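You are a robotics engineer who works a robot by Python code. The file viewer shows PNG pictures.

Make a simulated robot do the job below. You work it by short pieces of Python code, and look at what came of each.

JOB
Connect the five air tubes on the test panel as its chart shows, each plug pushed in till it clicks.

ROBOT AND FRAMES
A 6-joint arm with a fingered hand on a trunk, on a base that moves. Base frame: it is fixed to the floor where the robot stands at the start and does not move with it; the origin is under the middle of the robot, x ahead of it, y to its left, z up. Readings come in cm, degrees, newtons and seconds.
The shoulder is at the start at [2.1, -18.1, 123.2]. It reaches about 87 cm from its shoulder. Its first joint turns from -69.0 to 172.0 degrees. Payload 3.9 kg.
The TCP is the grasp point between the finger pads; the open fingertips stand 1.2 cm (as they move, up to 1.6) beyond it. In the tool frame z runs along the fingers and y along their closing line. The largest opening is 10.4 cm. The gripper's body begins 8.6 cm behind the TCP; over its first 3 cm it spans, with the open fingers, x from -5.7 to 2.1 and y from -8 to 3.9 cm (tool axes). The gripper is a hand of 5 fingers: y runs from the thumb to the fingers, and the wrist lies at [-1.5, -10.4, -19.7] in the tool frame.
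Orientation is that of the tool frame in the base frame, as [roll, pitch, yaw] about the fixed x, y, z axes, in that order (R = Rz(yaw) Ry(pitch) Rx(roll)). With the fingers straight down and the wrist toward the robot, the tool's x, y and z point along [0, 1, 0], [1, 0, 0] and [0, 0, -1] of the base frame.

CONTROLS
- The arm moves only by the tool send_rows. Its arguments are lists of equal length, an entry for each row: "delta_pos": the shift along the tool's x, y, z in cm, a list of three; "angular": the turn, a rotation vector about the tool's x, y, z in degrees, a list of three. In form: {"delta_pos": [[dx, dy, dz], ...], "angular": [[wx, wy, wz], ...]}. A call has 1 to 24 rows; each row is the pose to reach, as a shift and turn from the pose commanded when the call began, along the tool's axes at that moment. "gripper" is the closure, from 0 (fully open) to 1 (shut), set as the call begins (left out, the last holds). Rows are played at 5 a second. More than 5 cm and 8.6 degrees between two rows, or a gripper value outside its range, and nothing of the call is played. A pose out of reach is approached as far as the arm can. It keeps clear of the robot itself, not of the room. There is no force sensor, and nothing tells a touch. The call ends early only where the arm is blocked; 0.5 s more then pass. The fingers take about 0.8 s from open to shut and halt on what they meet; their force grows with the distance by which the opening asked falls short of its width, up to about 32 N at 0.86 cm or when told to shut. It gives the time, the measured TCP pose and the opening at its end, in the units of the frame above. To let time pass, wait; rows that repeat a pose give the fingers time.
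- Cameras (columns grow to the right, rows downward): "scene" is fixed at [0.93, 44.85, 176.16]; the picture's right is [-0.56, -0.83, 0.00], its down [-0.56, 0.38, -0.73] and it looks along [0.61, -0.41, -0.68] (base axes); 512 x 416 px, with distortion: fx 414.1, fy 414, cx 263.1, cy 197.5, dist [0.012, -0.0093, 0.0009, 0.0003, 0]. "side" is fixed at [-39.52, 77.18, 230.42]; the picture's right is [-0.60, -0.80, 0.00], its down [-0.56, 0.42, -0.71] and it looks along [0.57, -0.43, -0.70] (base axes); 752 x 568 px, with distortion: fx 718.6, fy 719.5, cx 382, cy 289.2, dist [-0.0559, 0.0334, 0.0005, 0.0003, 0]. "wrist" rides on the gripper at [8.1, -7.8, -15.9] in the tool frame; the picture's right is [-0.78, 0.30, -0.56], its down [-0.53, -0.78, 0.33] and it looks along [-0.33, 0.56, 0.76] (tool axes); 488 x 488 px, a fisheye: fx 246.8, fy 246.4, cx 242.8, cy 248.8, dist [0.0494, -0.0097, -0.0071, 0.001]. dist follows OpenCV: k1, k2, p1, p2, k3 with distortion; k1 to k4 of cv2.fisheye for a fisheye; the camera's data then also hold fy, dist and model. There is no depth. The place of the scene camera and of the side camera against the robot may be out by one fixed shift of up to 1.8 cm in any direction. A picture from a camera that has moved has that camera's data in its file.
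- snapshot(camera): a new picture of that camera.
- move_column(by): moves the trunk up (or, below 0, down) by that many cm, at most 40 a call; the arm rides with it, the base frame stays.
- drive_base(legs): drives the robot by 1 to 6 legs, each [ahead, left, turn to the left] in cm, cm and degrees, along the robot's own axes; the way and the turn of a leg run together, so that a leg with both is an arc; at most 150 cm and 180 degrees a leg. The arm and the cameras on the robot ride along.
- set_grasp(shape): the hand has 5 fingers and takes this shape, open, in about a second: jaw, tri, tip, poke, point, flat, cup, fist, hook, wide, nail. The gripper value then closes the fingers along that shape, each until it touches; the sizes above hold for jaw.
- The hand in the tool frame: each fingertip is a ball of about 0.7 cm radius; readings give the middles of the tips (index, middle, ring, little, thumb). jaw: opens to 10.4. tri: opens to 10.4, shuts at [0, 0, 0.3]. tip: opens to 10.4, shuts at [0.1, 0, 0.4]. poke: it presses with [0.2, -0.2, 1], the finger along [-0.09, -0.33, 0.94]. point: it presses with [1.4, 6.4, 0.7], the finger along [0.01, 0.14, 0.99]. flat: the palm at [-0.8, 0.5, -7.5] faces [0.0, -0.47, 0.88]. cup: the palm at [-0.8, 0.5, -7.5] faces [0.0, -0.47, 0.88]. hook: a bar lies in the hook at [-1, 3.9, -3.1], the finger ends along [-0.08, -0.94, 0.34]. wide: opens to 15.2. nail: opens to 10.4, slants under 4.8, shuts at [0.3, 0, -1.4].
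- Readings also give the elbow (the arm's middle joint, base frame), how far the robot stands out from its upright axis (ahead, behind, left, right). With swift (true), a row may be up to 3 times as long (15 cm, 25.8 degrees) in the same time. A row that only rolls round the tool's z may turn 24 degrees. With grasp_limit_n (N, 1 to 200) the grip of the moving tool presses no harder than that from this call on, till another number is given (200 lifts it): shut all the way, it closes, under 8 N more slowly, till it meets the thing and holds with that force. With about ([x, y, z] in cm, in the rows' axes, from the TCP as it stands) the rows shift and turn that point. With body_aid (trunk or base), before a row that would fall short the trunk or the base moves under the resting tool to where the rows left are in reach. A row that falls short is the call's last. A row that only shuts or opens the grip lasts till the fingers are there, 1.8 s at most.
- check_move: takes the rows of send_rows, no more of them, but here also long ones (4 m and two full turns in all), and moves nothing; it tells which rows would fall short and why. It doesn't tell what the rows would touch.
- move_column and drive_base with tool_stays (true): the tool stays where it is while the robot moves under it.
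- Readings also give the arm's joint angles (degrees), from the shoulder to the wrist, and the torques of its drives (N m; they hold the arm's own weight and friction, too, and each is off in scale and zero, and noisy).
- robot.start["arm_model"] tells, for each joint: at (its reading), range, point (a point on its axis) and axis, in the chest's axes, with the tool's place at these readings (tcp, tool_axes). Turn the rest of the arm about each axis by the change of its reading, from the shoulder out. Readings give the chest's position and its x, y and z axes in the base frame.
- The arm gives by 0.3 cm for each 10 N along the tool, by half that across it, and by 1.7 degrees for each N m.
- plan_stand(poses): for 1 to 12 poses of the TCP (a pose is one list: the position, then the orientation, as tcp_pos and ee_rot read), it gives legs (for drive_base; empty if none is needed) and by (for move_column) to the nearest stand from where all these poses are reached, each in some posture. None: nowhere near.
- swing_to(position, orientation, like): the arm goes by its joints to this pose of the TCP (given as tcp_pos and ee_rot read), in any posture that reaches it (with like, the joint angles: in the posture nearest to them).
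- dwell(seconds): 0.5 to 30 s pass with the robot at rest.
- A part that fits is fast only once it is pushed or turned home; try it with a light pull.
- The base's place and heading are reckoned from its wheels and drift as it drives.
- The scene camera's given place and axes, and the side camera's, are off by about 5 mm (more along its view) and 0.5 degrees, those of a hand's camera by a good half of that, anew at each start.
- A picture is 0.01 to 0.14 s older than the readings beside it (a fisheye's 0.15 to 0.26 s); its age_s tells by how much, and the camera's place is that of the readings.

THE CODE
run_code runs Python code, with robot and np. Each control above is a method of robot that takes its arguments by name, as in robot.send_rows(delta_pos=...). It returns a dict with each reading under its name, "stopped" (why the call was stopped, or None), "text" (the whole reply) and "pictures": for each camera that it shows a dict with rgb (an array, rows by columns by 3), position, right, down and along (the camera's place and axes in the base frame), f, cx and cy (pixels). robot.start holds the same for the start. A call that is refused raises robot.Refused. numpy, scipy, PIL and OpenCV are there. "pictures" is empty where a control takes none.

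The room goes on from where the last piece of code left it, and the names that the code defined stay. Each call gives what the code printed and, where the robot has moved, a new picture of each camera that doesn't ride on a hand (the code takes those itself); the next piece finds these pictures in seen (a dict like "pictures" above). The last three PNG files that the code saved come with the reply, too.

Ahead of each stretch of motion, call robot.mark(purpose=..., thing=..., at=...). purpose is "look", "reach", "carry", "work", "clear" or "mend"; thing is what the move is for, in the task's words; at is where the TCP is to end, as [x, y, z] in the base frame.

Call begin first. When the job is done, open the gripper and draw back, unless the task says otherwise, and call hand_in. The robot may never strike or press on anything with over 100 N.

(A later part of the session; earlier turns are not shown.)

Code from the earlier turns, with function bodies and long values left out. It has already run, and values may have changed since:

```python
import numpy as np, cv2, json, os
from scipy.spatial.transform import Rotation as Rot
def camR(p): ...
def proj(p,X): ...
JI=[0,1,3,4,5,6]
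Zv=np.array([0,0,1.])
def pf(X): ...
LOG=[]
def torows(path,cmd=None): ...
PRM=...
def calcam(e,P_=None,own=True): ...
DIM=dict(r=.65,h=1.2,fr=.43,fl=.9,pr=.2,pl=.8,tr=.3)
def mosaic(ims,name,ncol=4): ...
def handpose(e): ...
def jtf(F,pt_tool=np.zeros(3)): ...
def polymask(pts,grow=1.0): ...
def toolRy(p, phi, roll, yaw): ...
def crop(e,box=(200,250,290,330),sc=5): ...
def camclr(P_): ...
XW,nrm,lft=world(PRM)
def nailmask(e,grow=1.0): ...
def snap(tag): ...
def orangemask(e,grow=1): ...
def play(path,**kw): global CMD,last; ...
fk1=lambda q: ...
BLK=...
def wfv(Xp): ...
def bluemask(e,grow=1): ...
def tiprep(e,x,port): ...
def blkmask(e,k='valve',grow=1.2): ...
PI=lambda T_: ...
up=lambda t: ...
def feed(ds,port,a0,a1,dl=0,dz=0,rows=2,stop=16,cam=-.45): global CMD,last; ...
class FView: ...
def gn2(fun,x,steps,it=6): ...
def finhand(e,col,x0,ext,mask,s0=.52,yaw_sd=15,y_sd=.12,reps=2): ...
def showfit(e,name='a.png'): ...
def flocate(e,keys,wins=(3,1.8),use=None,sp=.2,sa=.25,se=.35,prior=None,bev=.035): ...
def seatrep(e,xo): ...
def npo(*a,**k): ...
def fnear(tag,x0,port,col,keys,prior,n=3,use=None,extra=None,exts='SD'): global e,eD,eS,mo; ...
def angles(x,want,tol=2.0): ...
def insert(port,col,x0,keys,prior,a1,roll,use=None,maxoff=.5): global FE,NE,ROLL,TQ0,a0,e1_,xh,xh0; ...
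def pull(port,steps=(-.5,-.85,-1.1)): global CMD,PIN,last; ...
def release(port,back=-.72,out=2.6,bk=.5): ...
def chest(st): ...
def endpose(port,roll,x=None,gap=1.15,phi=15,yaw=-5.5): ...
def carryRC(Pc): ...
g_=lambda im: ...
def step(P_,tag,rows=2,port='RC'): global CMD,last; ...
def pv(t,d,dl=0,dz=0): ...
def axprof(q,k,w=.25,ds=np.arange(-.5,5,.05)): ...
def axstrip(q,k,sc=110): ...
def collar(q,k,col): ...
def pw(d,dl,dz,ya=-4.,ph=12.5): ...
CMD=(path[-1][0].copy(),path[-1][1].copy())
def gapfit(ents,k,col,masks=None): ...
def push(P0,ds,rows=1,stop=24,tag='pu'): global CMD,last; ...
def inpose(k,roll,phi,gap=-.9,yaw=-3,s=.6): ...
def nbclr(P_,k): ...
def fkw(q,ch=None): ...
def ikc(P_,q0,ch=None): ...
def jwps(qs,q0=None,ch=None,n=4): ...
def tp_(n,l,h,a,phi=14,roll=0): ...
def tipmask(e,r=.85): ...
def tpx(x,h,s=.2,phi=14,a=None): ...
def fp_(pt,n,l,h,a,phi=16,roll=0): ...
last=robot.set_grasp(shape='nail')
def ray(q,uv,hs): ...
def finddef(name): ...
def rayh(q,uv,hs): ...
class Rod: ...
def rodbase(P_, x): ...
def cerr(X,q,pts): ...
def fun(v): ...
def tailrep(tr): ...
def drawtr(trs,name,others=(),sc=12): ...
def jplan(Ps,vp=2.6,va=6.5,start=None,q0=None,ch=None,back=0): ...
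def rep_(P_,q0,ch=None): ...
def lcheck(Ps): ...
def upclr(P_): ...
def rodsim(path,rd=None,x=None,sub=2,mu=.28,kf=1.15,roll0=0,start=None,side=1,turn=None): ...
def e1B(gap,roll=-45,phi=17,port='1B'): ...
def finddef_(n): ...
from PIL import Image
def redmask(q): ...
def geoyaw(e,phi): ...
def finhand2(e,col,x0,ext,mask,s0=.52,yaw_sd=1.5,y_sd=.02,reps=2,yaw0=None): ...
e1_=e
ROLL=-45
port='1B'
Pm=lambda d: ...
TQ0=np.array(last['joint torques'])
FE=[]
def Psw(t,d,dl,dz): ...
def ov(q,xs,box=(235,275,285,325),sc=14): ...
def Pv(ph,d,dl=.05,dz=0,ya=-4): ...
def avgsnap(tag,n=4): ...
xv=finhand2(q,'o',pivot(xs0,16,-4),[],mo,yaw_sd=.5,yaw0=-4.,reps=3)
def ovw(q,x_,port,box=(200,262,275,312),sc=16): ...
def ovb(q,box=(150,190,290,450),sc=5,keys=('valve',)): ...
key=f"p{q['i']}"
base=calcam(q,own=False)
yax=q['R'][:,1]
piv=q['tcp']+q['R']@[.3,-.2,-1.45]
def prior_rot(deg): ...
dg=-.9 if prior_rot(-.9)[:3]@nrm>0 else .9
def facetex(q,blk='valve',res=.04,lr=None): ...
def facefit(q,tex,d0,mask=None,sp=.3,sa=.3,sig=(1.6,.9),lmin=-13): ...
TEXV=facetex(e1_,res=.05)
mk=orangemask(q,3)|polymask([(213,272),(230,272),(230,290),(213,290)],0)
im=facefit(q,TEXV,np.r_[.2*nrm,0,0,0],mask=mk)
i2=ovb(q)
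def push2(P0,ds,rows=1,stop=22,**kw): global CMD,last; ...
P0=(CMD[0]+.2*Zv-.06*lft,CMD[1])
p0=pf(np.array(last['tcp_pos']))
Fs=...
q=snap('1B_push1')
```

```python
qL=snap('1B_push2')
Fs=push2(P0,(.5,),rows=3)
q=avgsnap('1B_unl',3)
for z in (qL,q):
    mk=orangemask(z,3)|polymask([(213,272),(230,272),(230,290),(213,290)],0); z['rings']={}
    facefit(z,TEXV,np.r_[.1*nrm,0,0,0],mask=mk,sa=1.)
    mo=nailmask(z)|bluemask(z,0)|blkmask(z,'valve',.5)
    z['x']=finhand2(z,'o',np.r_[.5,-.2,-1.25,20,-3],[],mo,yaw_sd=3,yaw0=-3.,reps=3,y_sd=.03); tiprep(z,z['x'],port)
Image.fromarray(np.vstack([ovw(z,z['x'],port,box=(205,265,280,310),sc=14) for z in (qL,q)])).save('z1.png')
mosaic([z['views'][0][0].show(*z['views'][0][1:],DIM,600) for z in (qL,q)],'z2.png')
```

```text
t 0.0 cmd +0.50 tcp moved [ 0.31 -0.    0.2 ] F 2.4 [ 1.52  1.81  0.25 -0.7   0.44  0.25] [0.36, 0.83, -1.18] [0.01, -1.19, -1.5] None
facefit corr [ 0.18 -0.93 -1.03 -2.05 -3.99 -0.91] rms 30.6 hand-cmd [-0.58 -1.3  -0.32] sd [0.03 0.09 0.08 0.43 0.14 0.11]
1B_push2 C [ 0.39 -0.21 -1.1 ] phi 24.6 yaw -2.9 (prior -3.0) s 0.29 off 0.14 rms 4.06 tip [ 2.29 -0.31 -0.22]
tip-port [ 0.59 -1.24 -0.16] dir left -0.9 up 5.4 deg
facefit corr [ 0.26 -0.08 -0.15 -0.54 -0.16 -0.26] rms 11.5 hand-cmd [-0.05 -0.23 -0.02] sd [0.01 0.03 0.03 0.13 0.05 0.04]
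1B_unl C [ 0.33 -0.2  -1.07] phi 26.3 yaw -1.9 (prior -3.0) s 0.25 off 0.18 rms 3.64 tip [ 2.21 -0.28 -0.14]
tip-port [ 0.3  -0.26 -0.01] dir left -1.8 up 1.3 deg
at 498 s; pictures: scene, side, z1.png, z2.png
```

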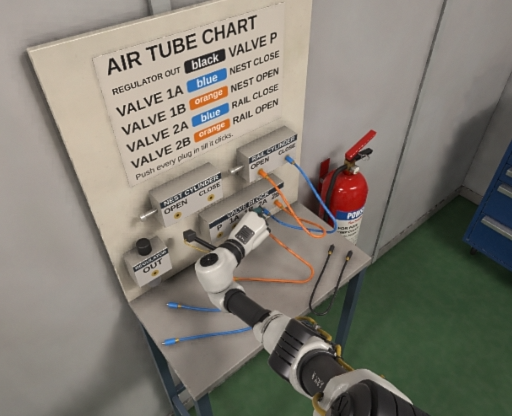

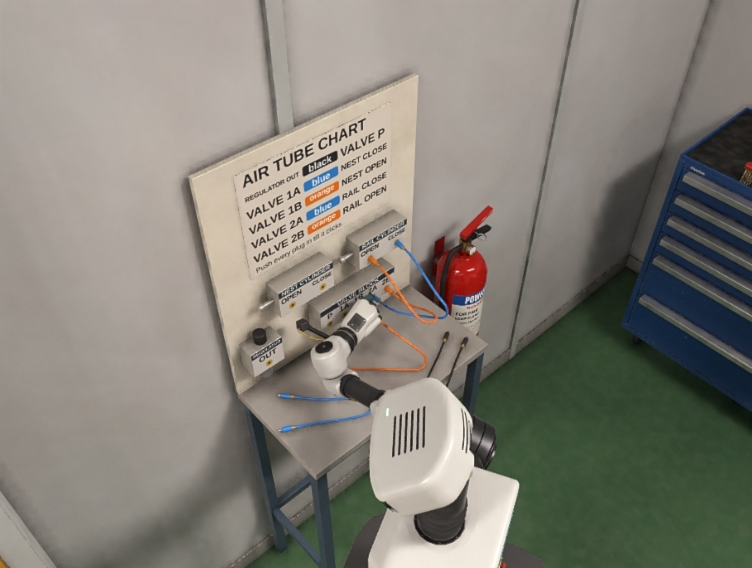

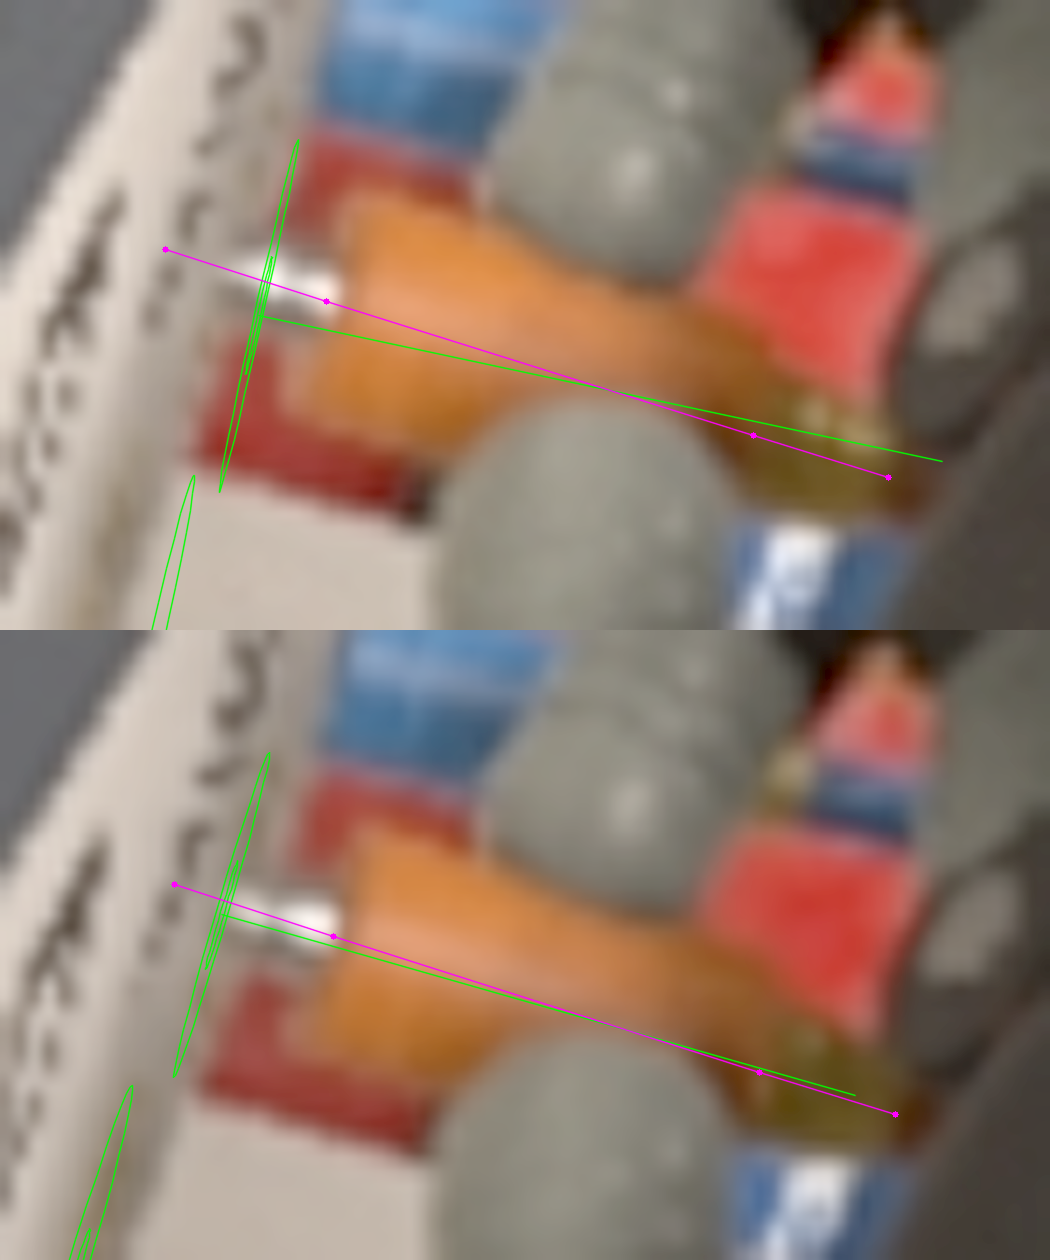

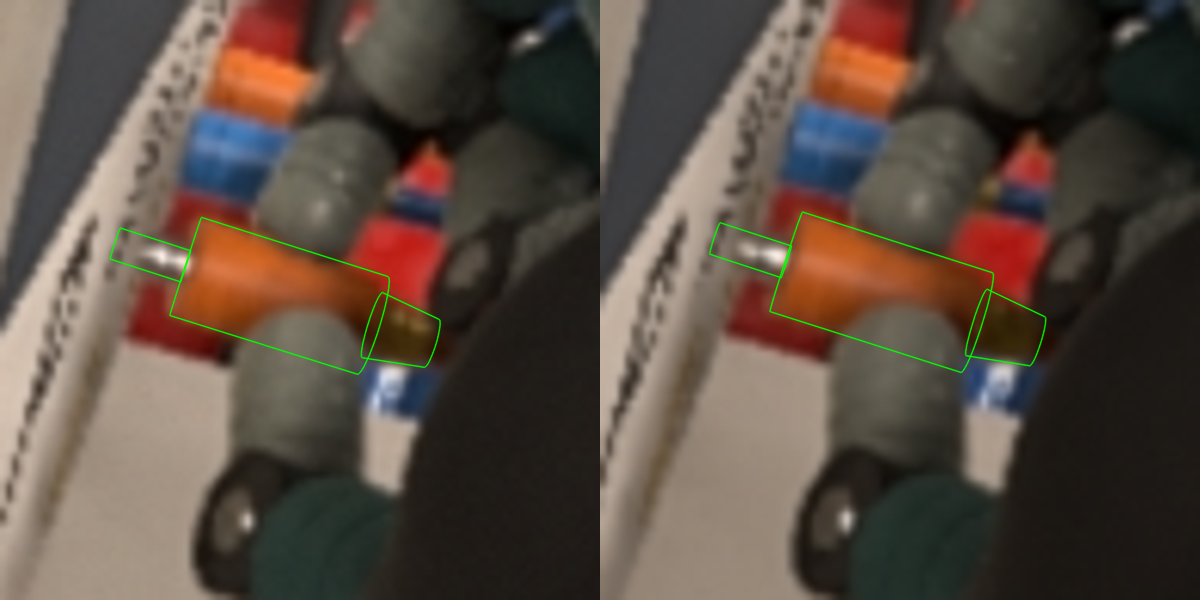

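```python
def wig(P0,seq,stop=18,tag='wg',rows=1,**kw):
    global last,CMD
    out=[]
    for d,dl,dz in seq:
        P_=(P0[0]+d*nrm+dl*lft+dz*Zv,P0[1]); assert camclr(P_)[1]>-.45; last=robot.send_rows(**torows([P_]*rows),**kw); CMD=(P_[0].copy(),P_[1].copy()); z=snap(f'{tag}{d}_{dl}_{dz}'); FE.append(z)
        J=jtf(-nrm); dt=(z['tq']-TQ0)[JI]; k=np.argmax(np.abs(J[3:]))+3; F_=-dt[k]/J[k]; out.append(F_); g=z['tips'][0][1]-z['tips'][4][1]
        print('cmd %+.2f l %+.2f z %+.2f'%(d,dl,dz),'tcp moved',(pf(z['tcp'])-p0).round(2),'F %.1f'%F_,dt.round(2),z['tips'][0],z['tips'][4],last['stopped'])
        if abs(F_)>stop or last['stopped'] or g<1.7: break
    return out
FE=[q]
Fs=wig(P0,[(.6,.15,.03),(1.0,.15,.03)])
if Fs[-1]>8.5: Fs+=wig(P0,[(1.05,.33,.03),(1.1,.15,.2),(1.15,-.03,.03),(1.2,.15,-.15),(1.25,.15,.03)],stop=16)
else: Fs+=wig(P0,[(1.3,.15,.03),(1.6,.15,.03),(1.9,.15,.03)],stop=16)
dlast=(CMD[0]-P0[0])@nrm; dU=dlast-max(0,(Fs[-1]-2.5)/15.6)
wig(P0,[(round(dU,2),.15,.03)],rows=2)
mosaic([g_(crop(z,(205,265,280,310),6)) for z in FE],'z1.png',ncol=3)
```

```text
cmd +0.60 l +0.15 z +0.03 tcp moved [ 0.31 -0.    0.22] F 3.2 [ 2.54  2.96  1.29 -1.04  0.59  0.33] [ 0.36  0.83 -1.18] [ 0.01 -1.19 -1.5 ] None
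cmd +1.00 l +0.15 z +0.03 tcp moved [ 0.34 -0.02  0.22] F 9.6 [ 5.08  3.06  2.62 -1.43  1.75  0.47] [ 0.36  0.83 -1.18] [ 0.01 -1.19 -1.5 ] None
cmd +1.05 l +0.33 z +0.03 tcp moved [0.47 0.08 0.4 ] F 10.6 [ 4.58  1.08  2.77 -1.52  1.94  0.41] [ 0.36  0.83 -1.18] [-0.11 -1.26 -1.48] None
cmd +1.10 l +0.15 z +0.20 tcp moved [0.52 0.05 0.43] F 10.5 [ 4.76  4.77  3.5  -1.54  1.93  0.48] [ 0.36  0.83 -1.18] [-0.11 -1.26 -1.48] None
cmd +1.15 l -0.03 z +0.03 tcp moved [0.64 0.08 0.32] F 11.3 [ 4.54  2.99  2.29 -1.24  2.06  0.42] [ 0.36  0.83 -1.18] [-0.11 -1.26 -1.48] None
cmd +1.20 l +0.15 z -0.15 tcp moved [0.65 0.07 0.29] F 13.4 [ 4.69  1.98  2.01 -1.13  2.44  0.44] [ 0.36  0.83 -1.18] [-0.11 -1.26 -1.48] None
cmd +1.25 l +0.15 z +0.03 tcp moved [0.68 0.08 0.31] F 12.7 [ 4.85  3.66  3.25 -1.4   2.31  0.43] [ 0.36  0.83 -1.18] [-0.11 -1.26 -1.48] None
cmd +0.60 l +0.15 z +0.03 tcp moved [0.63 0.11 0.31] F 5.4 [ 1.04  1.29  1.63 -0.58  0.99  0.2 ] [ 0.36  0.83 -1.18] [-0.11 -1.26 -1.48] None
at 501 s; pictures: scene, side, z1.png
```

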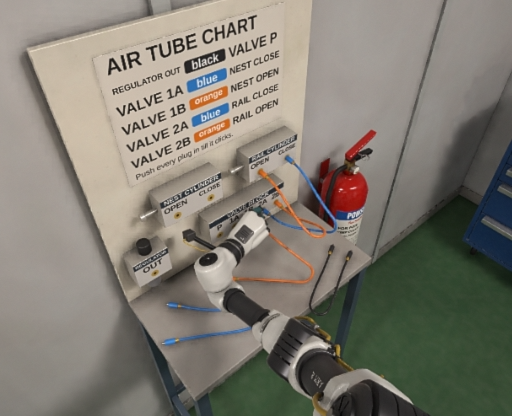

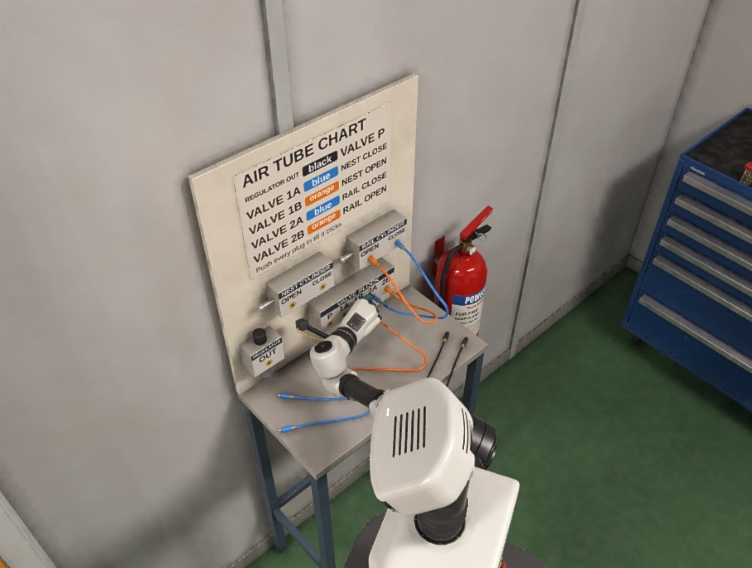

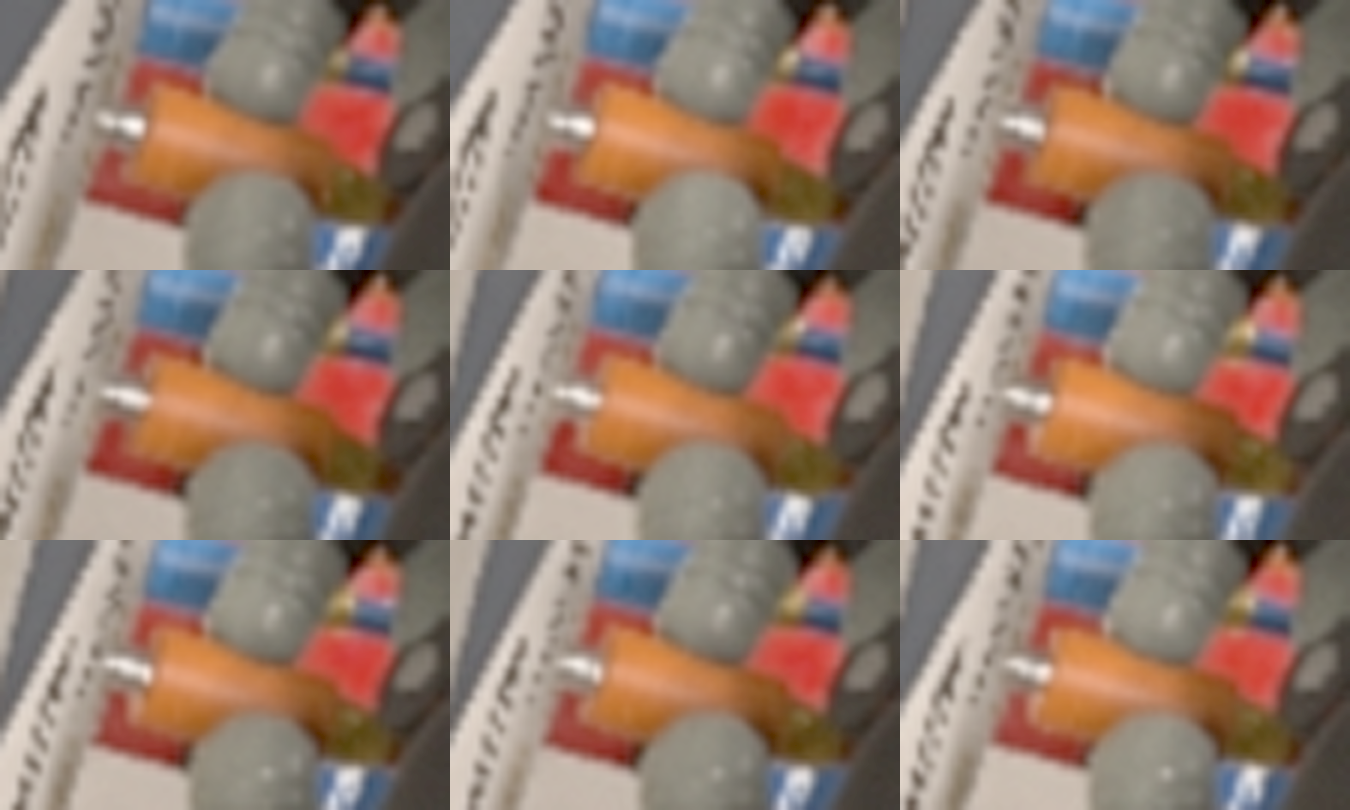

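```python
def measure(tag,x0,col='o',tex=None,n=3,yaw0=-3.,yaw_sd=3,blk='valve'):
    z=avgsnap(tag,n); mk=(orangemask(z,3)|bluemask(z,2))|polymask([(213,272),(230,272),(230,290),(213,290)],0)
    facefit(z,tex or TEXV,np.r_[.2*nrm,0,0,0],mask=mk,sa=.6,sig=(2.5,1.5,.9))
    mo=nailmask(z)|blkmask(z,blk,.5)
    if col!='b': mo=mo|bluemask(z,0)
    if col!='o': mo=mo|orangemask(z,0)
    z['x']=finhand2(z,col,x0,[],mo,yaw_sd=yaw_sd,yaw0=yaw0,reps=3,y_sd=.03); tiprep(z,z['x'],port); return z
r=robot.snapshot(camera='wrist'); print({k:v for k,v in r.items() if k not in('pictures','text')})
q3=measure('1B_m3',q['x'])
Image.fromarray(np.vstack([ovw(z,z['x'],port,box=(205,265,280,310),sc=14) for z in (q,q3)])).save('z1.png')
```

```text
{'stopped': None, 'taken': ''}
facefit corr [ 0.01 -0.23 -0.26 -0.36 -0.26 -0.05] rms 11.0 hand-cmd [-0.02 -0.37 -0.11] sd [0.01 0.04 0.03 0.17 0.05 0.05]
1B_m3 C [ 0.32 -0.26 -1.15] phi 24.4 yaw -3.0 (prior -3.0) s 0.26 off 0.08 rms 3.80 tip [ 2.23 -0.37 -0.29]
tip-port [ 0.4  -0.09 -0.02] dir left 0.3 up 1.9 deg
at 502 s; pictures: z1.png
```

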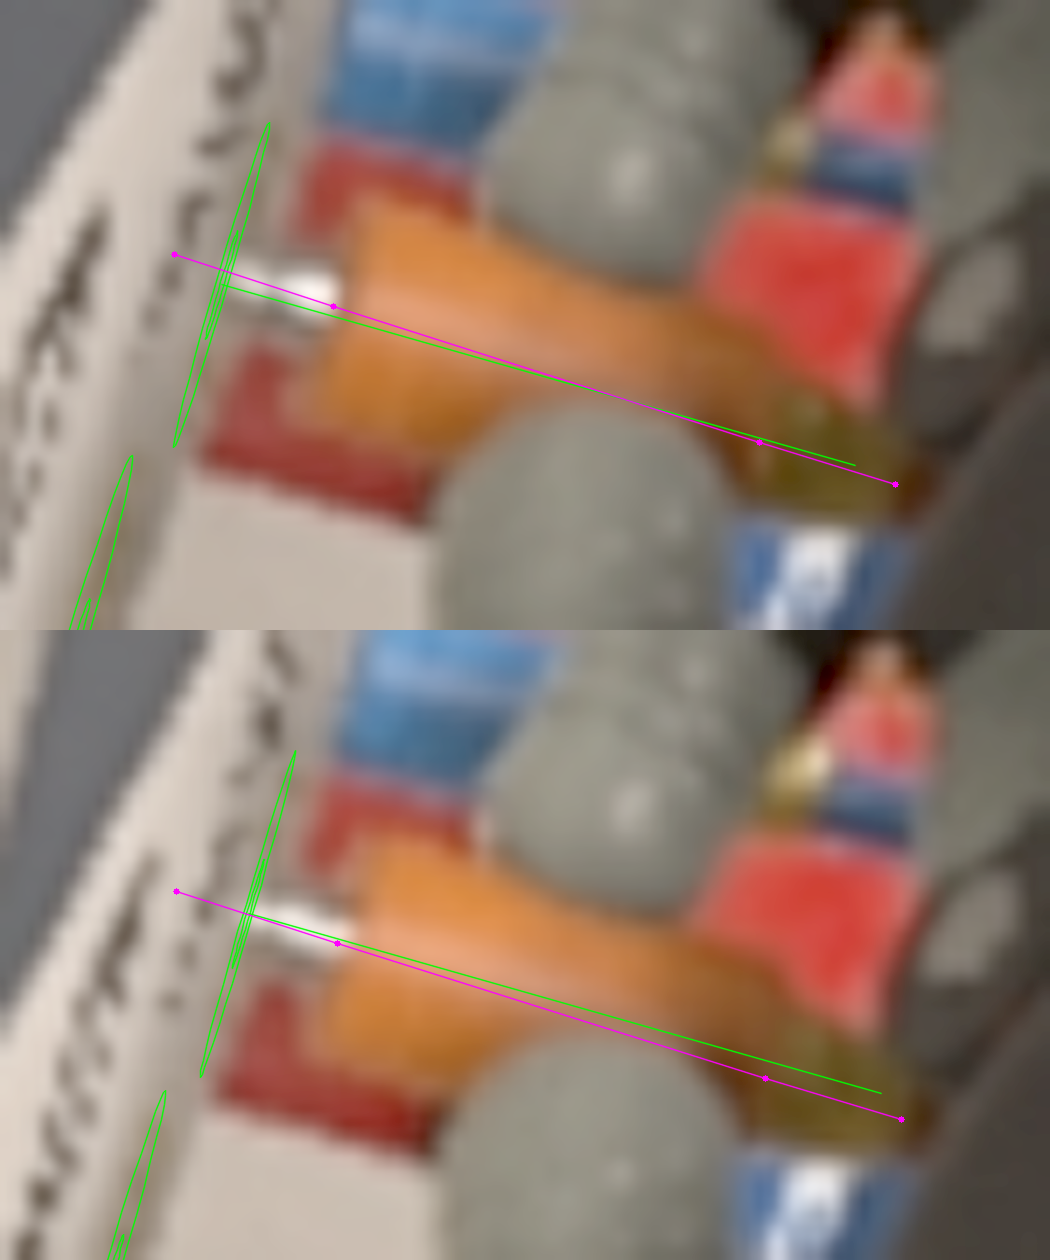

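```python
FE=[q3]
Fs=wig(P0,[(1.2,.18,.1),(1.6,.18,.1),(1.9,.18,.1)],rows=2,stop=21)
z=FE[-1]
mosaic([g_(crop(z,(205,265,280,310),6)) for z in FE],'z1.png',ncol=2)
```

```text
cmd +1.20 l +0.18 z +0.10 tcp moved [0.65 0.11 0.34] F 8.6 [ 4.98  2.93  2.74 -1.41  1.58  0.44] [ 0.36  0.83 -1.18] [-0.11 -1.26 -1.48] None
cmd +1.60 l +0.18 z +0.10 tcp moved [0.78 0.07 0.44] F 15.4 [ 6.97  3.08  3.94 -1.85  2.81  0.63] [ 0.36  0.83 -1.18] [-0.15 -1.21 -1.51] None
cmd +1.90 l +0.18 z +0.10 tcp moved [ 0.92 -0.1   0.36] F 19.7 [ 8.32  2.77  4.53 -2.01  3.57  0.65] [ 0.36  0.83 -1.18] [-0.3  -1.01 -1.66] None
at 503 s; pictures: scene, side, z1.png
```

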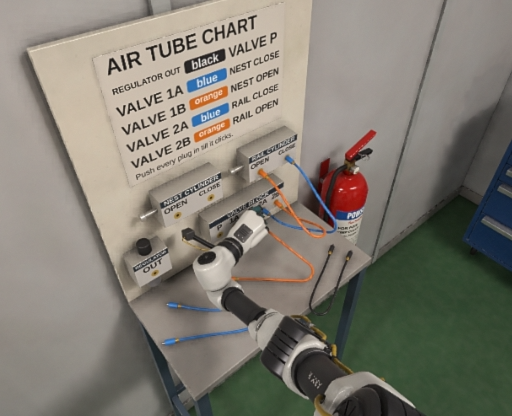

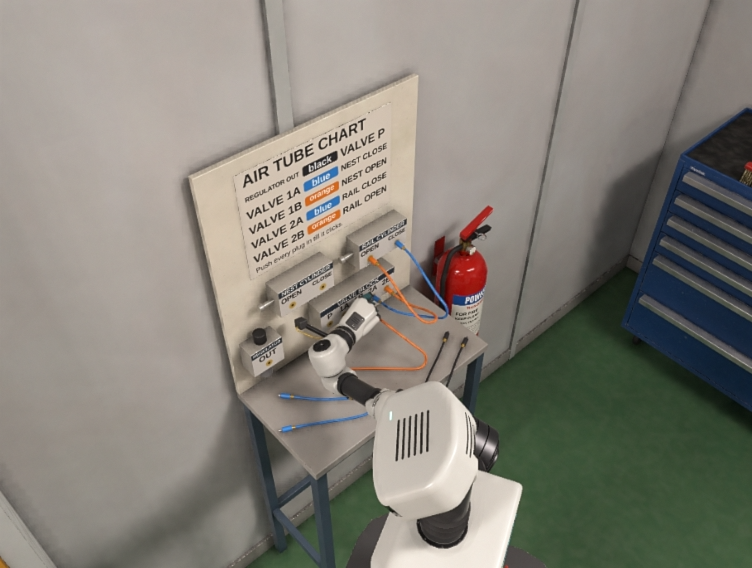

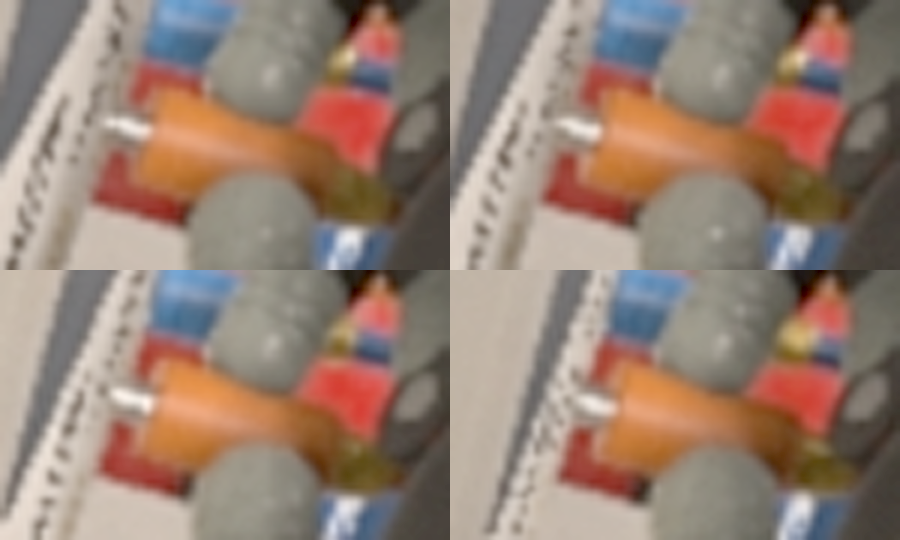

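```python
qL=snap('1B_load20')
Fs=wig(P0,[(.9,.18,.1)],rows=4,stop=30)
q4=measure('1B_m4',q3['x'])
Image.fromarray(np.vstack([g_(crop(qL,(205,265,280,310),14)),ovw(q4,q4['x'],port,box=(205,265,280,310),sc=14)])).save('z1.png')
```

```text
cmd +0.90 l +0.18 z +0.10 tcp moved [0.78 0.09 0.29] F 3.9 [ 2.64  0.94  1.08 -0.88  0.71  0.25] [ 0.36  0.83 -1.18] [-0.2  -1.25 -1.53] None
facefit corr [-0.   -0.12 -0.04  0.   -0.51  0.14] rms 10.8 hand-cmd [-0.06 -0.27 -0.08] sd [0.01 0.05 0.05 0.22 0.07 0.05]
1B_m4 C [ 0.22 -0.23 -1.14] phi 22.3 yaw -5.4 (prior -3.0) s 0.21 off 0.15 rms 3.58 tip [ 2.15 -0.43 -0.34]
tip-port [0.55 0.1  0.05] dir left 3.7 up 2.0 deg
at 504 s; pictures: scene, side, z1.png
```

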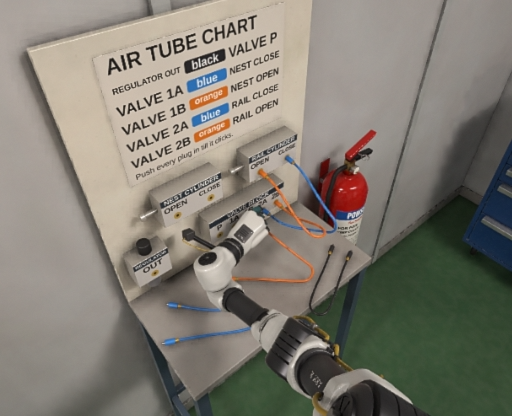

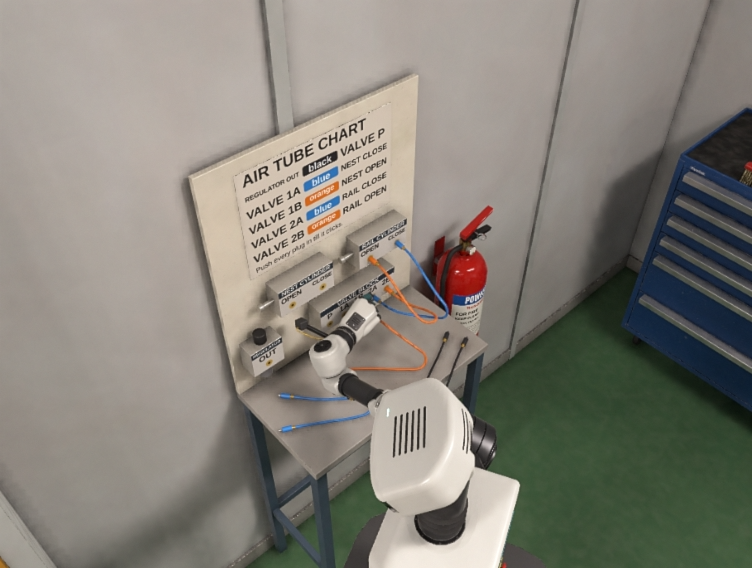

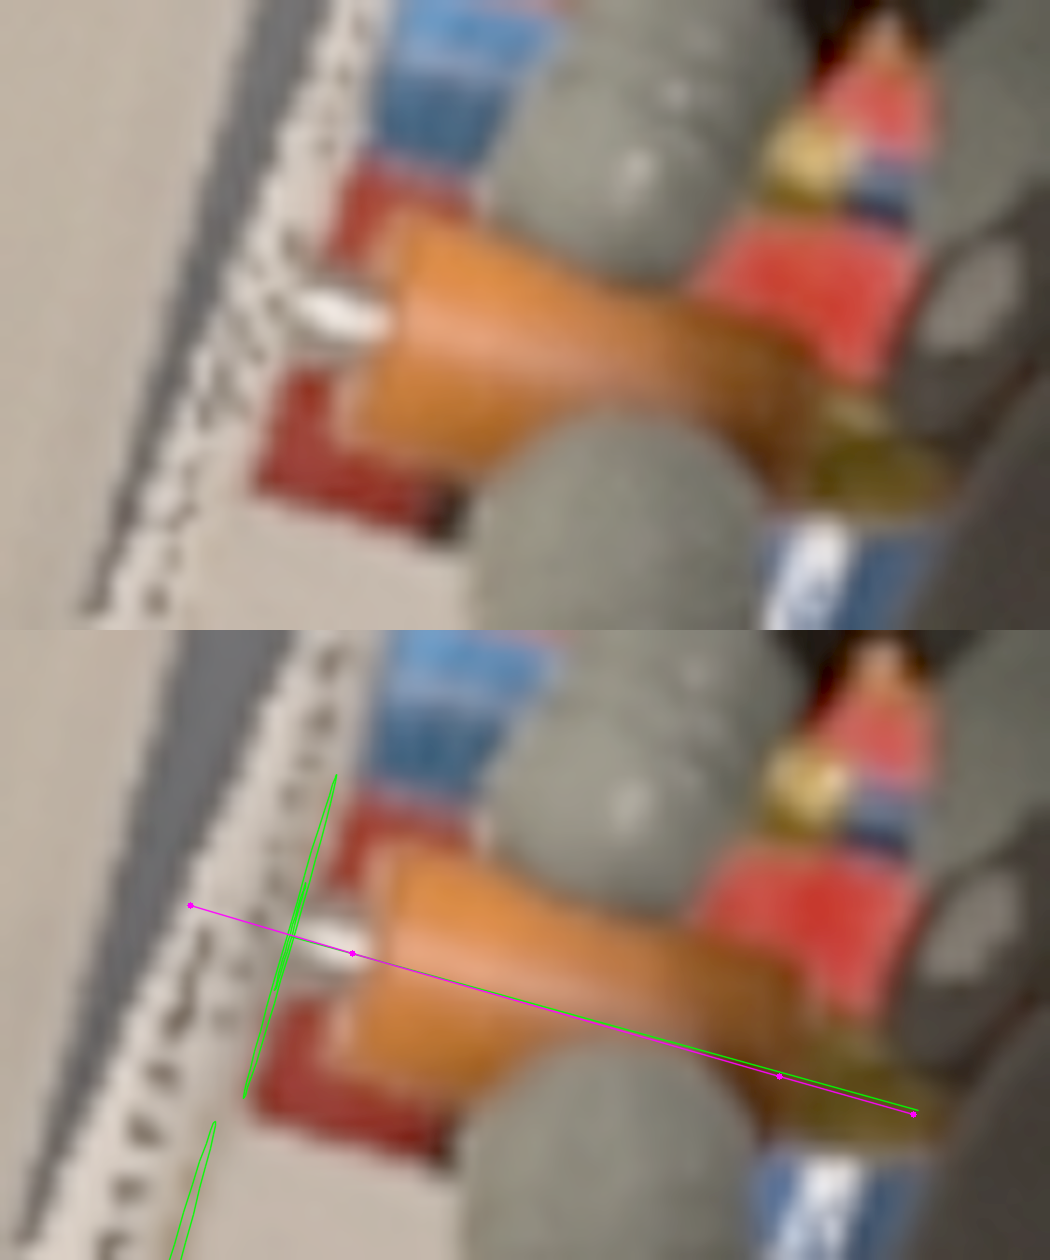

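```python
def relgrip(q,port):
    hp_,hR=handpose(q) if f"p{q['i']}" in PRM else (q['tcp'],q['R']); out=[]
    for nm,(p_,R_) in (('cmd',q['cmd']),('act',(hp_,hR))):
        n_=R_.T@nrm; tm=(q['tips'][0]+q['tips'][4])/2 if nm=='act' else np.array([.3,-.2,-1.43]); v=R_.T@(XW[port]-p_); 
        a=n_; g=v-((v-tm)@a)*a; y=np.array([0,1.,0]); y=y-(y@a)*a; y/=np.linalg.norm(y)
        out.append('%s back %.2f axis-pinch y %.2f z %.2f phi %.1f yaw %.1f'%(nm,(v-tm)@a,(g-tm)@y,(g-tm)@np.cross(a,y),np.degrees(np.arctan2(n_[2],n_[0])),np.degrees(np.arcsin(n_[1]))))
    print(q['tag'],'*' if f"p{q['i']}" in PRM else '',' | '.join(out),q['tips'][0],q['tips'][4],q['tq'][5])
for z in LOG:
    tg=z.get('tag','')
    if 'cmd' not in z or 'tq' not in z: continue
    if tg in('RC_6','RC_7','RC_8','RC_9','RC_10','RC_12','RC_g','RC_pu'): relgrip(z,'RC')
    if tg in('RO_b','RO_0.7','RO_1.3','RO_in','RO_pull'): relgrip(z,'RO')
    if tg in('2Bn3','2Bn4','2B_1.0','2Bin','2Bpull'): relgrip(z,'2B')
for z in (q,q3,q4): relgrip(z,'1B')
```

```text
2Bn3 * cmd back 2.93 axis-pinch y 0.14 z 0.48 phi 10.5 yaw -2.8 | act back 2.84 axis-pinch y -0.10 z 0.06 phi 10.5 yaw -3.0 [ 0.42  0.92 -1.3 ] [ 0.34 -1.15 -1.5 ] 0.15
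2Bn4 * cmd back 2.39 axis-pinch y 0.17 z 0.51 phi 11.3 yaw -1.0 | act back 2.54 axis-pinch y -0.14 z 0.12 phi 11.3 yaw -1.3 [ 0.42  0.92 -1.3 ] [ 0.23 -1.21 -1.49] 1.29
2B_1.0  cmd back 1.79 axis-pinch y 0.17 z 0.51 phi 11.3 yaw -1.0 | act back 2.08 axis-pinch y -0.00 z 0.85 phi 11.3 yaw -1.3 [ 0.36  0.79 -1.28] [ 0.13 -1.24 -1.54] 2.14
2Bin * cmd back 1.19 axis-pinch y 0.17 z 0.51 phi 11.3 yaw -1.0 | act back 1.66 axis-pinch y -0.01 z 0.23 phi 11.2 yaw -1.3 [ 0.36  0.79 -1.28] [ 0.13 -1.24 -1.54] 2.78
2Bpull * cmd back 2.24 axis-pinch y 0.17 z 0.51 phi 11.3 yaw -1.0 | act back 1.89 axis-pinch y -0.02 z 0.31 phi 11.2 yaw -1.0 [ 0.44  0.88 -1.53] [ 0.48 -1.3  -1.51] -0.99
RO_0.7  cmd back 1.86 axis-pinch y 0.13 z 0.65 phi 16.0 yaw -5.1 | act back 1.77 axis-pinch y -0.10 z 0.93 phi 15.8 yaw -5.1 [ 0.44  0.29 -1.44] [ 0.18 -0.56 -1.49] 0.43
RO_b * cmd back 3.21 axis-pinch y 0.12 z 0.27 phi 15.7 yaw -3.3 | act back 3.18 axis-pinch y 0.12 z -0.34 phi 15.5 yaw -3.6 [ 0.32  0.85 -1.35] [ 0.35 -1.31 -1.48] 0.51
RO_0.7  cmd back 2.11 axis-pinch y -0.05 z 0.28 phi 16.4 yaw -3.5 | act back 2.32 axis-pinch y -0.18 z 0.22 phi 16.3 yaw -4.1 [ 0.55  0.91 -1.3 ] [ 0.24 -1.17 -1.58] 2.06
RO_1.3  cmd back 1.51 axis-pinch y 0.03 z 0.37 phi 17.3 yaw -3.8 | act back 2.06 axis-pinch y -0.03 z 0.36 phi 17.3 yaw -4.3 [ 0.42  0.87 -1.3 ] [ 0.24 -1.17 -1.58] 3.07
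RO_in * cmd back 1.21 axis-pinch y 0.03 z 0.38 phi 17.3 yaw -3.8 | act back 1.71 axis-pinch y -0.06 z -0.20 phi 17.3 yaw -4.2 [ 0.42  0.87 -1.3 ] [ 0.09 -1.2  -1.58] 3.2
RO_pull * cmd back 2.31 axis-pinch y 0.03 z 0.37 phi 17.3 yaw -3.8 | act back 1.82 axis-pinch y 0.09 z -0.23 phi 17.5 yaw -3.9 [ 0.42  0.87 -1.3 ] [ 0.47 -1.37 -1.58] -0.7
RC_6 * cmd back 2.13 axis-pinch y -0.20 z -0.54 phi 9.5 yaw -5.0 | act back 2.43 axis-pinch y -0.18 z -1.23 phi 9.3 yaw -5.4 [ 0.46  0.93 -1.3 ] [ 0.17 -1.26 -1.61] 0.88
RC_7 * cmd back 1.95 axis-pinch y -0.11 z 0.43 phi 12.5 yaw -4.0 | act back 2.36 axis-pinch y -0.12 z -0.45 phi 12.0 yaw -4.4 [ 0.37  0.89 -1.32] [ 0.23 -1.29 -1.58] 1.53
RC_8 * cmd back 1.00 axis-pinch y -0.03 z 0.65 phi 12.5 yaw -4.0 | act back 2.06 axis-pinch y -0.13 z -0.20 phi 12.3 yaw -4.5 [ 0.37  0.89 -1.32] [ 0.07 -1.18 -1.62] 3.69
RC_9 * cmd back 0.50 axis-pinch y -0.09 z 0.58 phi 12.5 yaw -4.0 | act back 1.67 axis-pinch y -0.15 z -0.15 phi 12.4 yaw -4.3 [ 0.37  0.89 -1.32] [-0.16 -1.22 -1.56] 4.22
RC_10 * cmd back 0.45 axis-pinch y -0.12 z 0.51 phi 12.5 yaw -1.5 | act back 1.59 axis-pinch y -0.23 z -0.21 phi 12.4 yaw -1.8 [ 0.37  0.89 -1.32] [-0.25 -1.12 -1.58] 3.68
RC_12 * cmd back 1.70 axis-pinch y -0.08 z 0.52 phi 12.5 yaw -3.0 | act back 1.72 axis-pinch y -0.05 z -0.25 phi 12.5 yaw -3.0 [ 0.41  0.79 -1.47] [ 0.1 -1.2 -1.6] -0.79
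RC_g * cmd back 2.08 axis-pinch y -0.07 z 0.52 phi 12.5 yaw -2.5 | act back 2.32 axis-pinch y -0.25 z -0.26 phi 12.4 yaw -2.5 [ 0.17  1.95 -1.39] [ 0.22 -1.96 -1.49] 0.22
RC_pu  cmd back 0.83 axis-pinch y -0.02 z 0.53 phi 12.5 yaw -2.5 | act back 1.87 axis-pinch y -0.00 z 0.40 phi 12.4 yaw -2.7 [ 0.33  0.9  -1.35] [-0.03 -1.11 -1.47] 3.92
1B_unl * cmd back 1.93 axis-pinch y 0.04 z 0.31 phi 26.0 yaw -4.0 | act back 2.04 axis-pinch y -0.11 z 0.00 phi 25.9 yaw -4.1 [ 0.36  0.83 -1.18] [ 0.01 -1.19 -1.5 ] -0.18
1B_m3 * cmd back 1.83 axis-pinch y 0.13 z 0.44 phi 26.0 yaw -4.0 | act back 1.96 axis-pinch y -0.03 z -0.06 phi 25.9 yaw -4.1 [ 0.36  0.83 -1.18] [-0.11 -1.26 -1.48] 0.37
1B_m4 * cmd back 1.53 axis-pinch y 0.10 z 0.51 phi 26.0 yaw -4.0 | act back 1.76 axis-pinch y -0.01 z 0.09 phi 26.3 yaw -4.2 [ 0.36  0.83 -1.18] [-0.2  -1.25 -1.53] 0.09
at 504 s; pictures: none, as the robot has not moved
```

```python
TM=np.array([.33,-.2,-1.42])
def grippose(port,back,R_,off,y=0,z=0):
    a=R_.T@nrm; yy=np.array([0,1.,0]); yy-=(yy@a)*a; yy/=np.linalg.norm(yy); zz=np.cross(a,yy)
    return XW[port]-back*nrm-R_@(TM+y*yy+z*zz)-(off[0]*nrm+off[1]*lft+off[2]*Zv),R_
Rg=toolRy(nrm,25,ROLL,-5)
Pg=grippose('1B',2.42,Rg,(.05,-.25,-.03),y=.07,z=-.12)
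d=Pg[0]-CMD[0]; print(d@nrm,d@lft,d[2])
robot.mark(purpose='mend',thing='fresh grip on the orange plug half in VALVE 1B',at=list(map(float,Pg[0])))
Pu=(CMD[0]-.2*nrm,CMD[1])
play([Pu,Pu],gripper=.81,grasp_limit_n=200)
play([Pg]*4)
q5=measure('1B_m5',np.r_[.9,-.25,-1.1,25,-5]); relgrip(q5,'1B')
Image.fromarray(ovw(q5,q5['x'],port,box=(195,255,280,320),sc=12)).save('z1.png')
```

```text
-0.9991236794156263 -0.22179842097329178 -0.4024631263150553
t 505.0 stop None tcp [65.83  4.79 97.07] err(n,l,z) [ 0.07 -0.13  0.2 ] rot err [ 0.15  0.09 -0.03] gap 1.92 tips [0.28, 1.67, -1.27] [-0.13, -1.9, -1.49]
   q [22.2, 33.4, 0.0, 39.2, -60.0, -71.8, 132.0] tq [11.17, 12.3, 0.88, 5.05, -0.92, -0.43, 0.05]
t 506.3 stop None tcp [65.04  4.43 96.61] err(n,l,z) [ 0.04 -0.18  0.14] rot err [ 0.16  0.11 -0.09] gap 2.05 tips [0.22, 1.82, -1.41] [0.24, -1.82, -1.52]
   q [21.7, 33.2, 0.0, 39.5, -59.3, -73.4, 132.2] tq [11.12, 11.57, 0.81, 5.15, -1.04, -0.51, 0.11]
facefit corr [ 0.08 -0.02 -0.2  -0.46 -0.05 -0.21] rms 11.5 hand-cmd [ 0.05 -0.26  0.09] sd [0.01 0.02 0.02 0.12 0.04 0.04]
1B_m5 C [ 1.   -0.31 -1.19] phi 26.6 yaw -4.6 (prior -3.0) s 0.83 off -0.10 rms 3.49 tip [ 2.87 -0.48 -0.26]
tip-port [ 0.4  -0.02 -0.04] dir left -1.7 up -0.9 deg
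1B_m5 * cmd back 2.50 axis-pinch y 0.23 z 0.07 phi 25.0 yaw -5.0 | act back 2.54 axis-pinch y -0.20 z -0.05 phi 24.7 yaw -5.1 [ 0.22  1.82 -1.41] [ 0.24 -1.82 -1.52] -0.51
at 506 s; pictures: scene, side, z1.png
```

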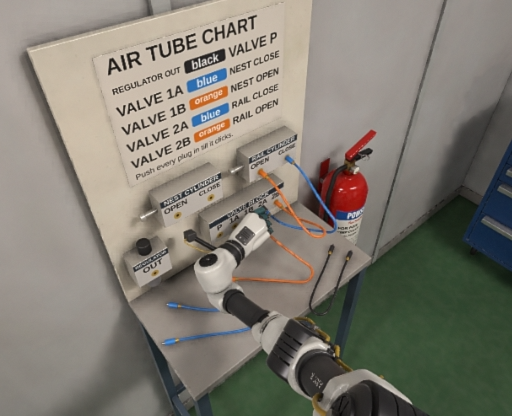

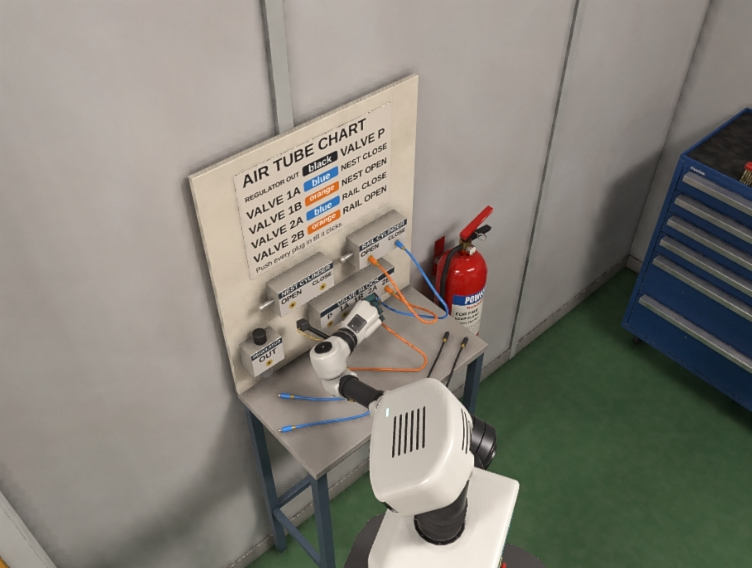

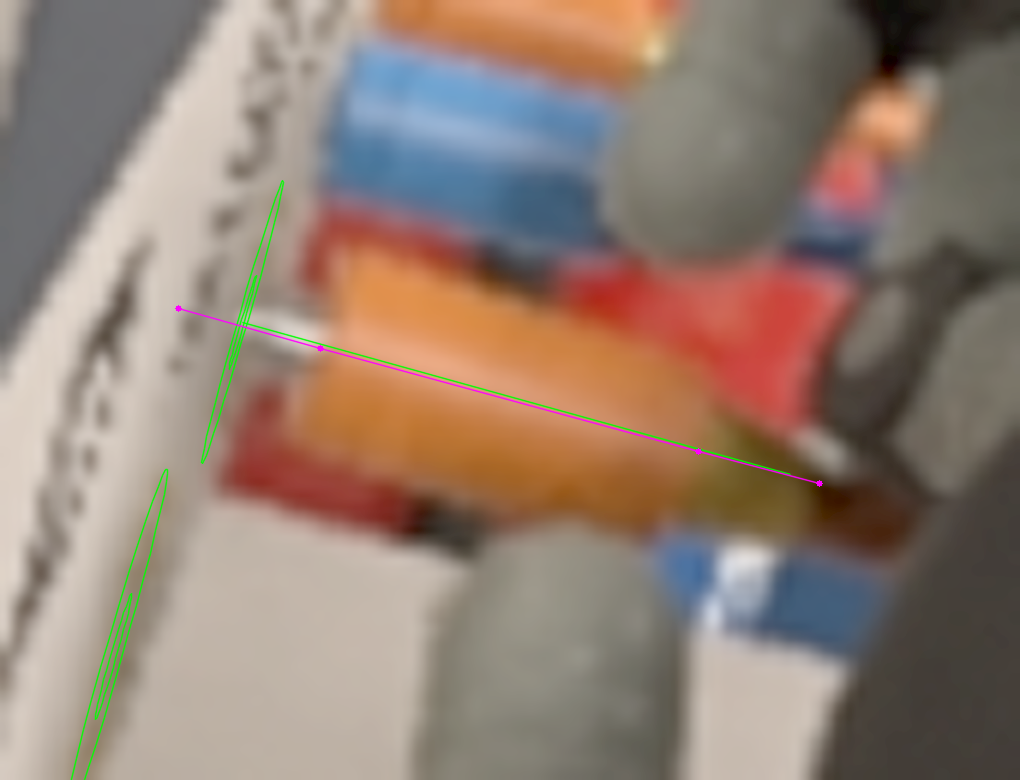

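```python
robot.mark(purpose='work',thing='orange plug into port VALVE 1B till it clicks',at=list(map(float,Pg[0]+.6*nrm)))
play([Pg]*3,gripper=1.0,grasp_limit_n=200); qg=snap('1B_g'); TQ0=qg['tq'].copy(); p0=pf(qg['tcp']); FE=[qg]
Fs=wig(Pg,[(.5,.05,-.05),(.9,.08,-.08),(1.3,.09,-.09)],rows=2,stop=17)
mosaic([g_(crop(z,(205,265,280,310),6)) for z in FE],'z1.png',ncol=2)
```

```text
t 507.8 stop None tcp [64.99  4.66 96.55] err(n,l,z) [0.02 0.05 0.08] rot err [ 0.09  0.3  -0.19] gap 0.46 tips [0.46, 0.81, -1.28] [0.16, -1.29, -1.53]
   q [21.8, 33.1, 0.0, 39.3, -59.4, -73.3, 132.2] tq [11.28, 12.94, 0.82, 6.13, -1.16, -0.44, 0.17]
cmd +0.50 l +0.05 z -0.05 tcp moved [ 0.05 -0.11 -0.11] F 6.1 [ 2.49  0.17  0.32 -0.41  1.13  0.13] [ 0.46  0.81 -1.28] [ 0.25 -1.23 -1.47] None
cmd +0.90 l +0.08 z -0.08 tcp moved [ 0.2  -0.11 -0.08] F 12.3 [ 4.99  1.05  1.95 -0.88  2.25  0.28] [ 0.41  0.89 -1.28] [ 0.12 -1.21 -1.59] None
cmd +1.30 l +0.09 z -0.09 tcp moved [ 0.42 -0.29 -0.1 ] F 18.7 [ 6.72 -0.75  2.7  -1.16  3.41  0.28] [ 0.41  0.89 -1.28] [ 0.02 -1.24 -1.6 ] None
at 509 s; pictures: scene, side, z1.png
```

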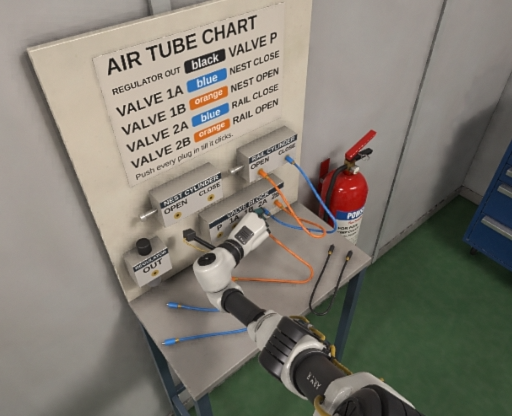

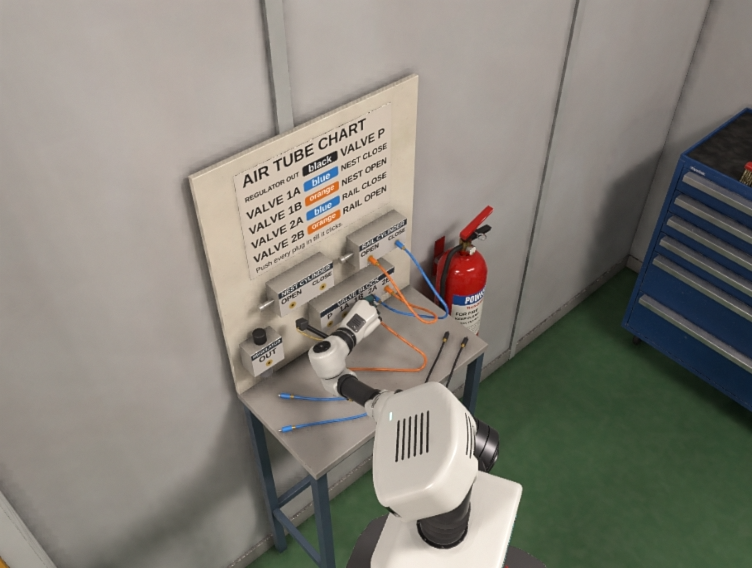

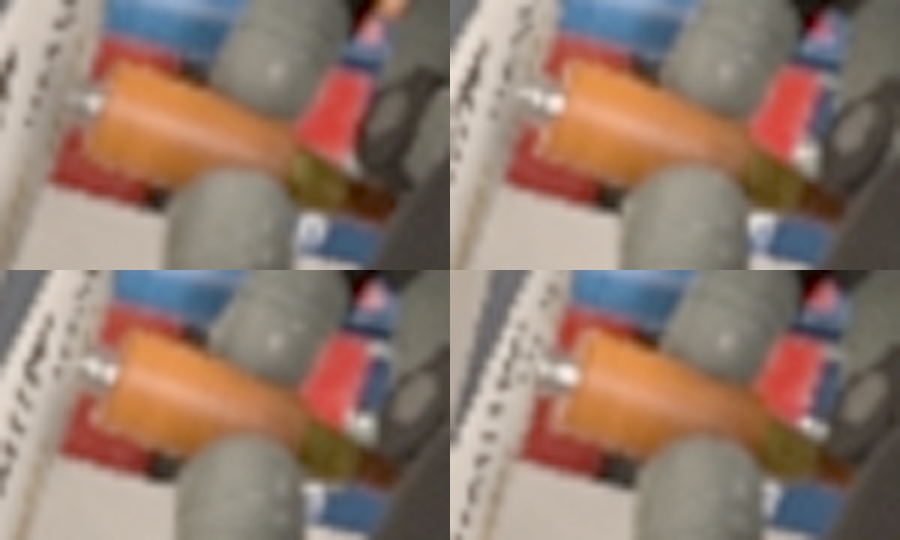

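```python
qL=snap('1B_load19')
Fs=wig(Pg,[(.45,.09,-.09)],rows=4,stop=30)
q6=measure('1B_m6',np.r_[.8,-.25,-1.15,25,-5]); relgrip(q6,'1B')
Image.fromarray(np.vstack([g_(crop(qL,(205,265,280,310),14)),ovw(q6,q6['x'],port,box=(205,265,280,310),sc=14)])).save('z1.png')
```

```text
cmd +0.45 l +0.09 z -0.09 tcp moved [ 0.26 -0.16 -0.04] F 5.2 [ 2.08 -2.02  0.43 -0.25  0.96  0.02] [ 0.41  0.89 -1.28] [ 0.02 -1.24 -1.6 ] None
facefit corr [ 0.04 -0.11 -0.2  -0.19 -0.22  0.04] rms 10.2 hand-cmd [-0.1  -0.34 -0.01] sd [0.01 0.04 0.03 0.18 0.05 0.04]
1B_m6 C [ 0.78 -0.22 -1.31] phi 23.3 yaw -2.5 (prior -3.0) s 0.58 off -0.10 rms 3.58 tip [ 2.71 -0.31 -0.48]
tip-port [ 0.44 -0.01 -0.01] dir left -0.8 up 3.2 deg
1B_m6 * cmd back 2.05 axis-pinch y 0.36 z 0.07 phi 25.0 yaw -5.0 | act back 2.23 axis-pinch y 0.11 z -0.20 phi 25.0 yaw -5.3 [ 0.41  0.89 -1.28] [ 0.02 -1.24 -1.6 ] 0.52
at 510 s; pictures: scene, side, z1.png
```

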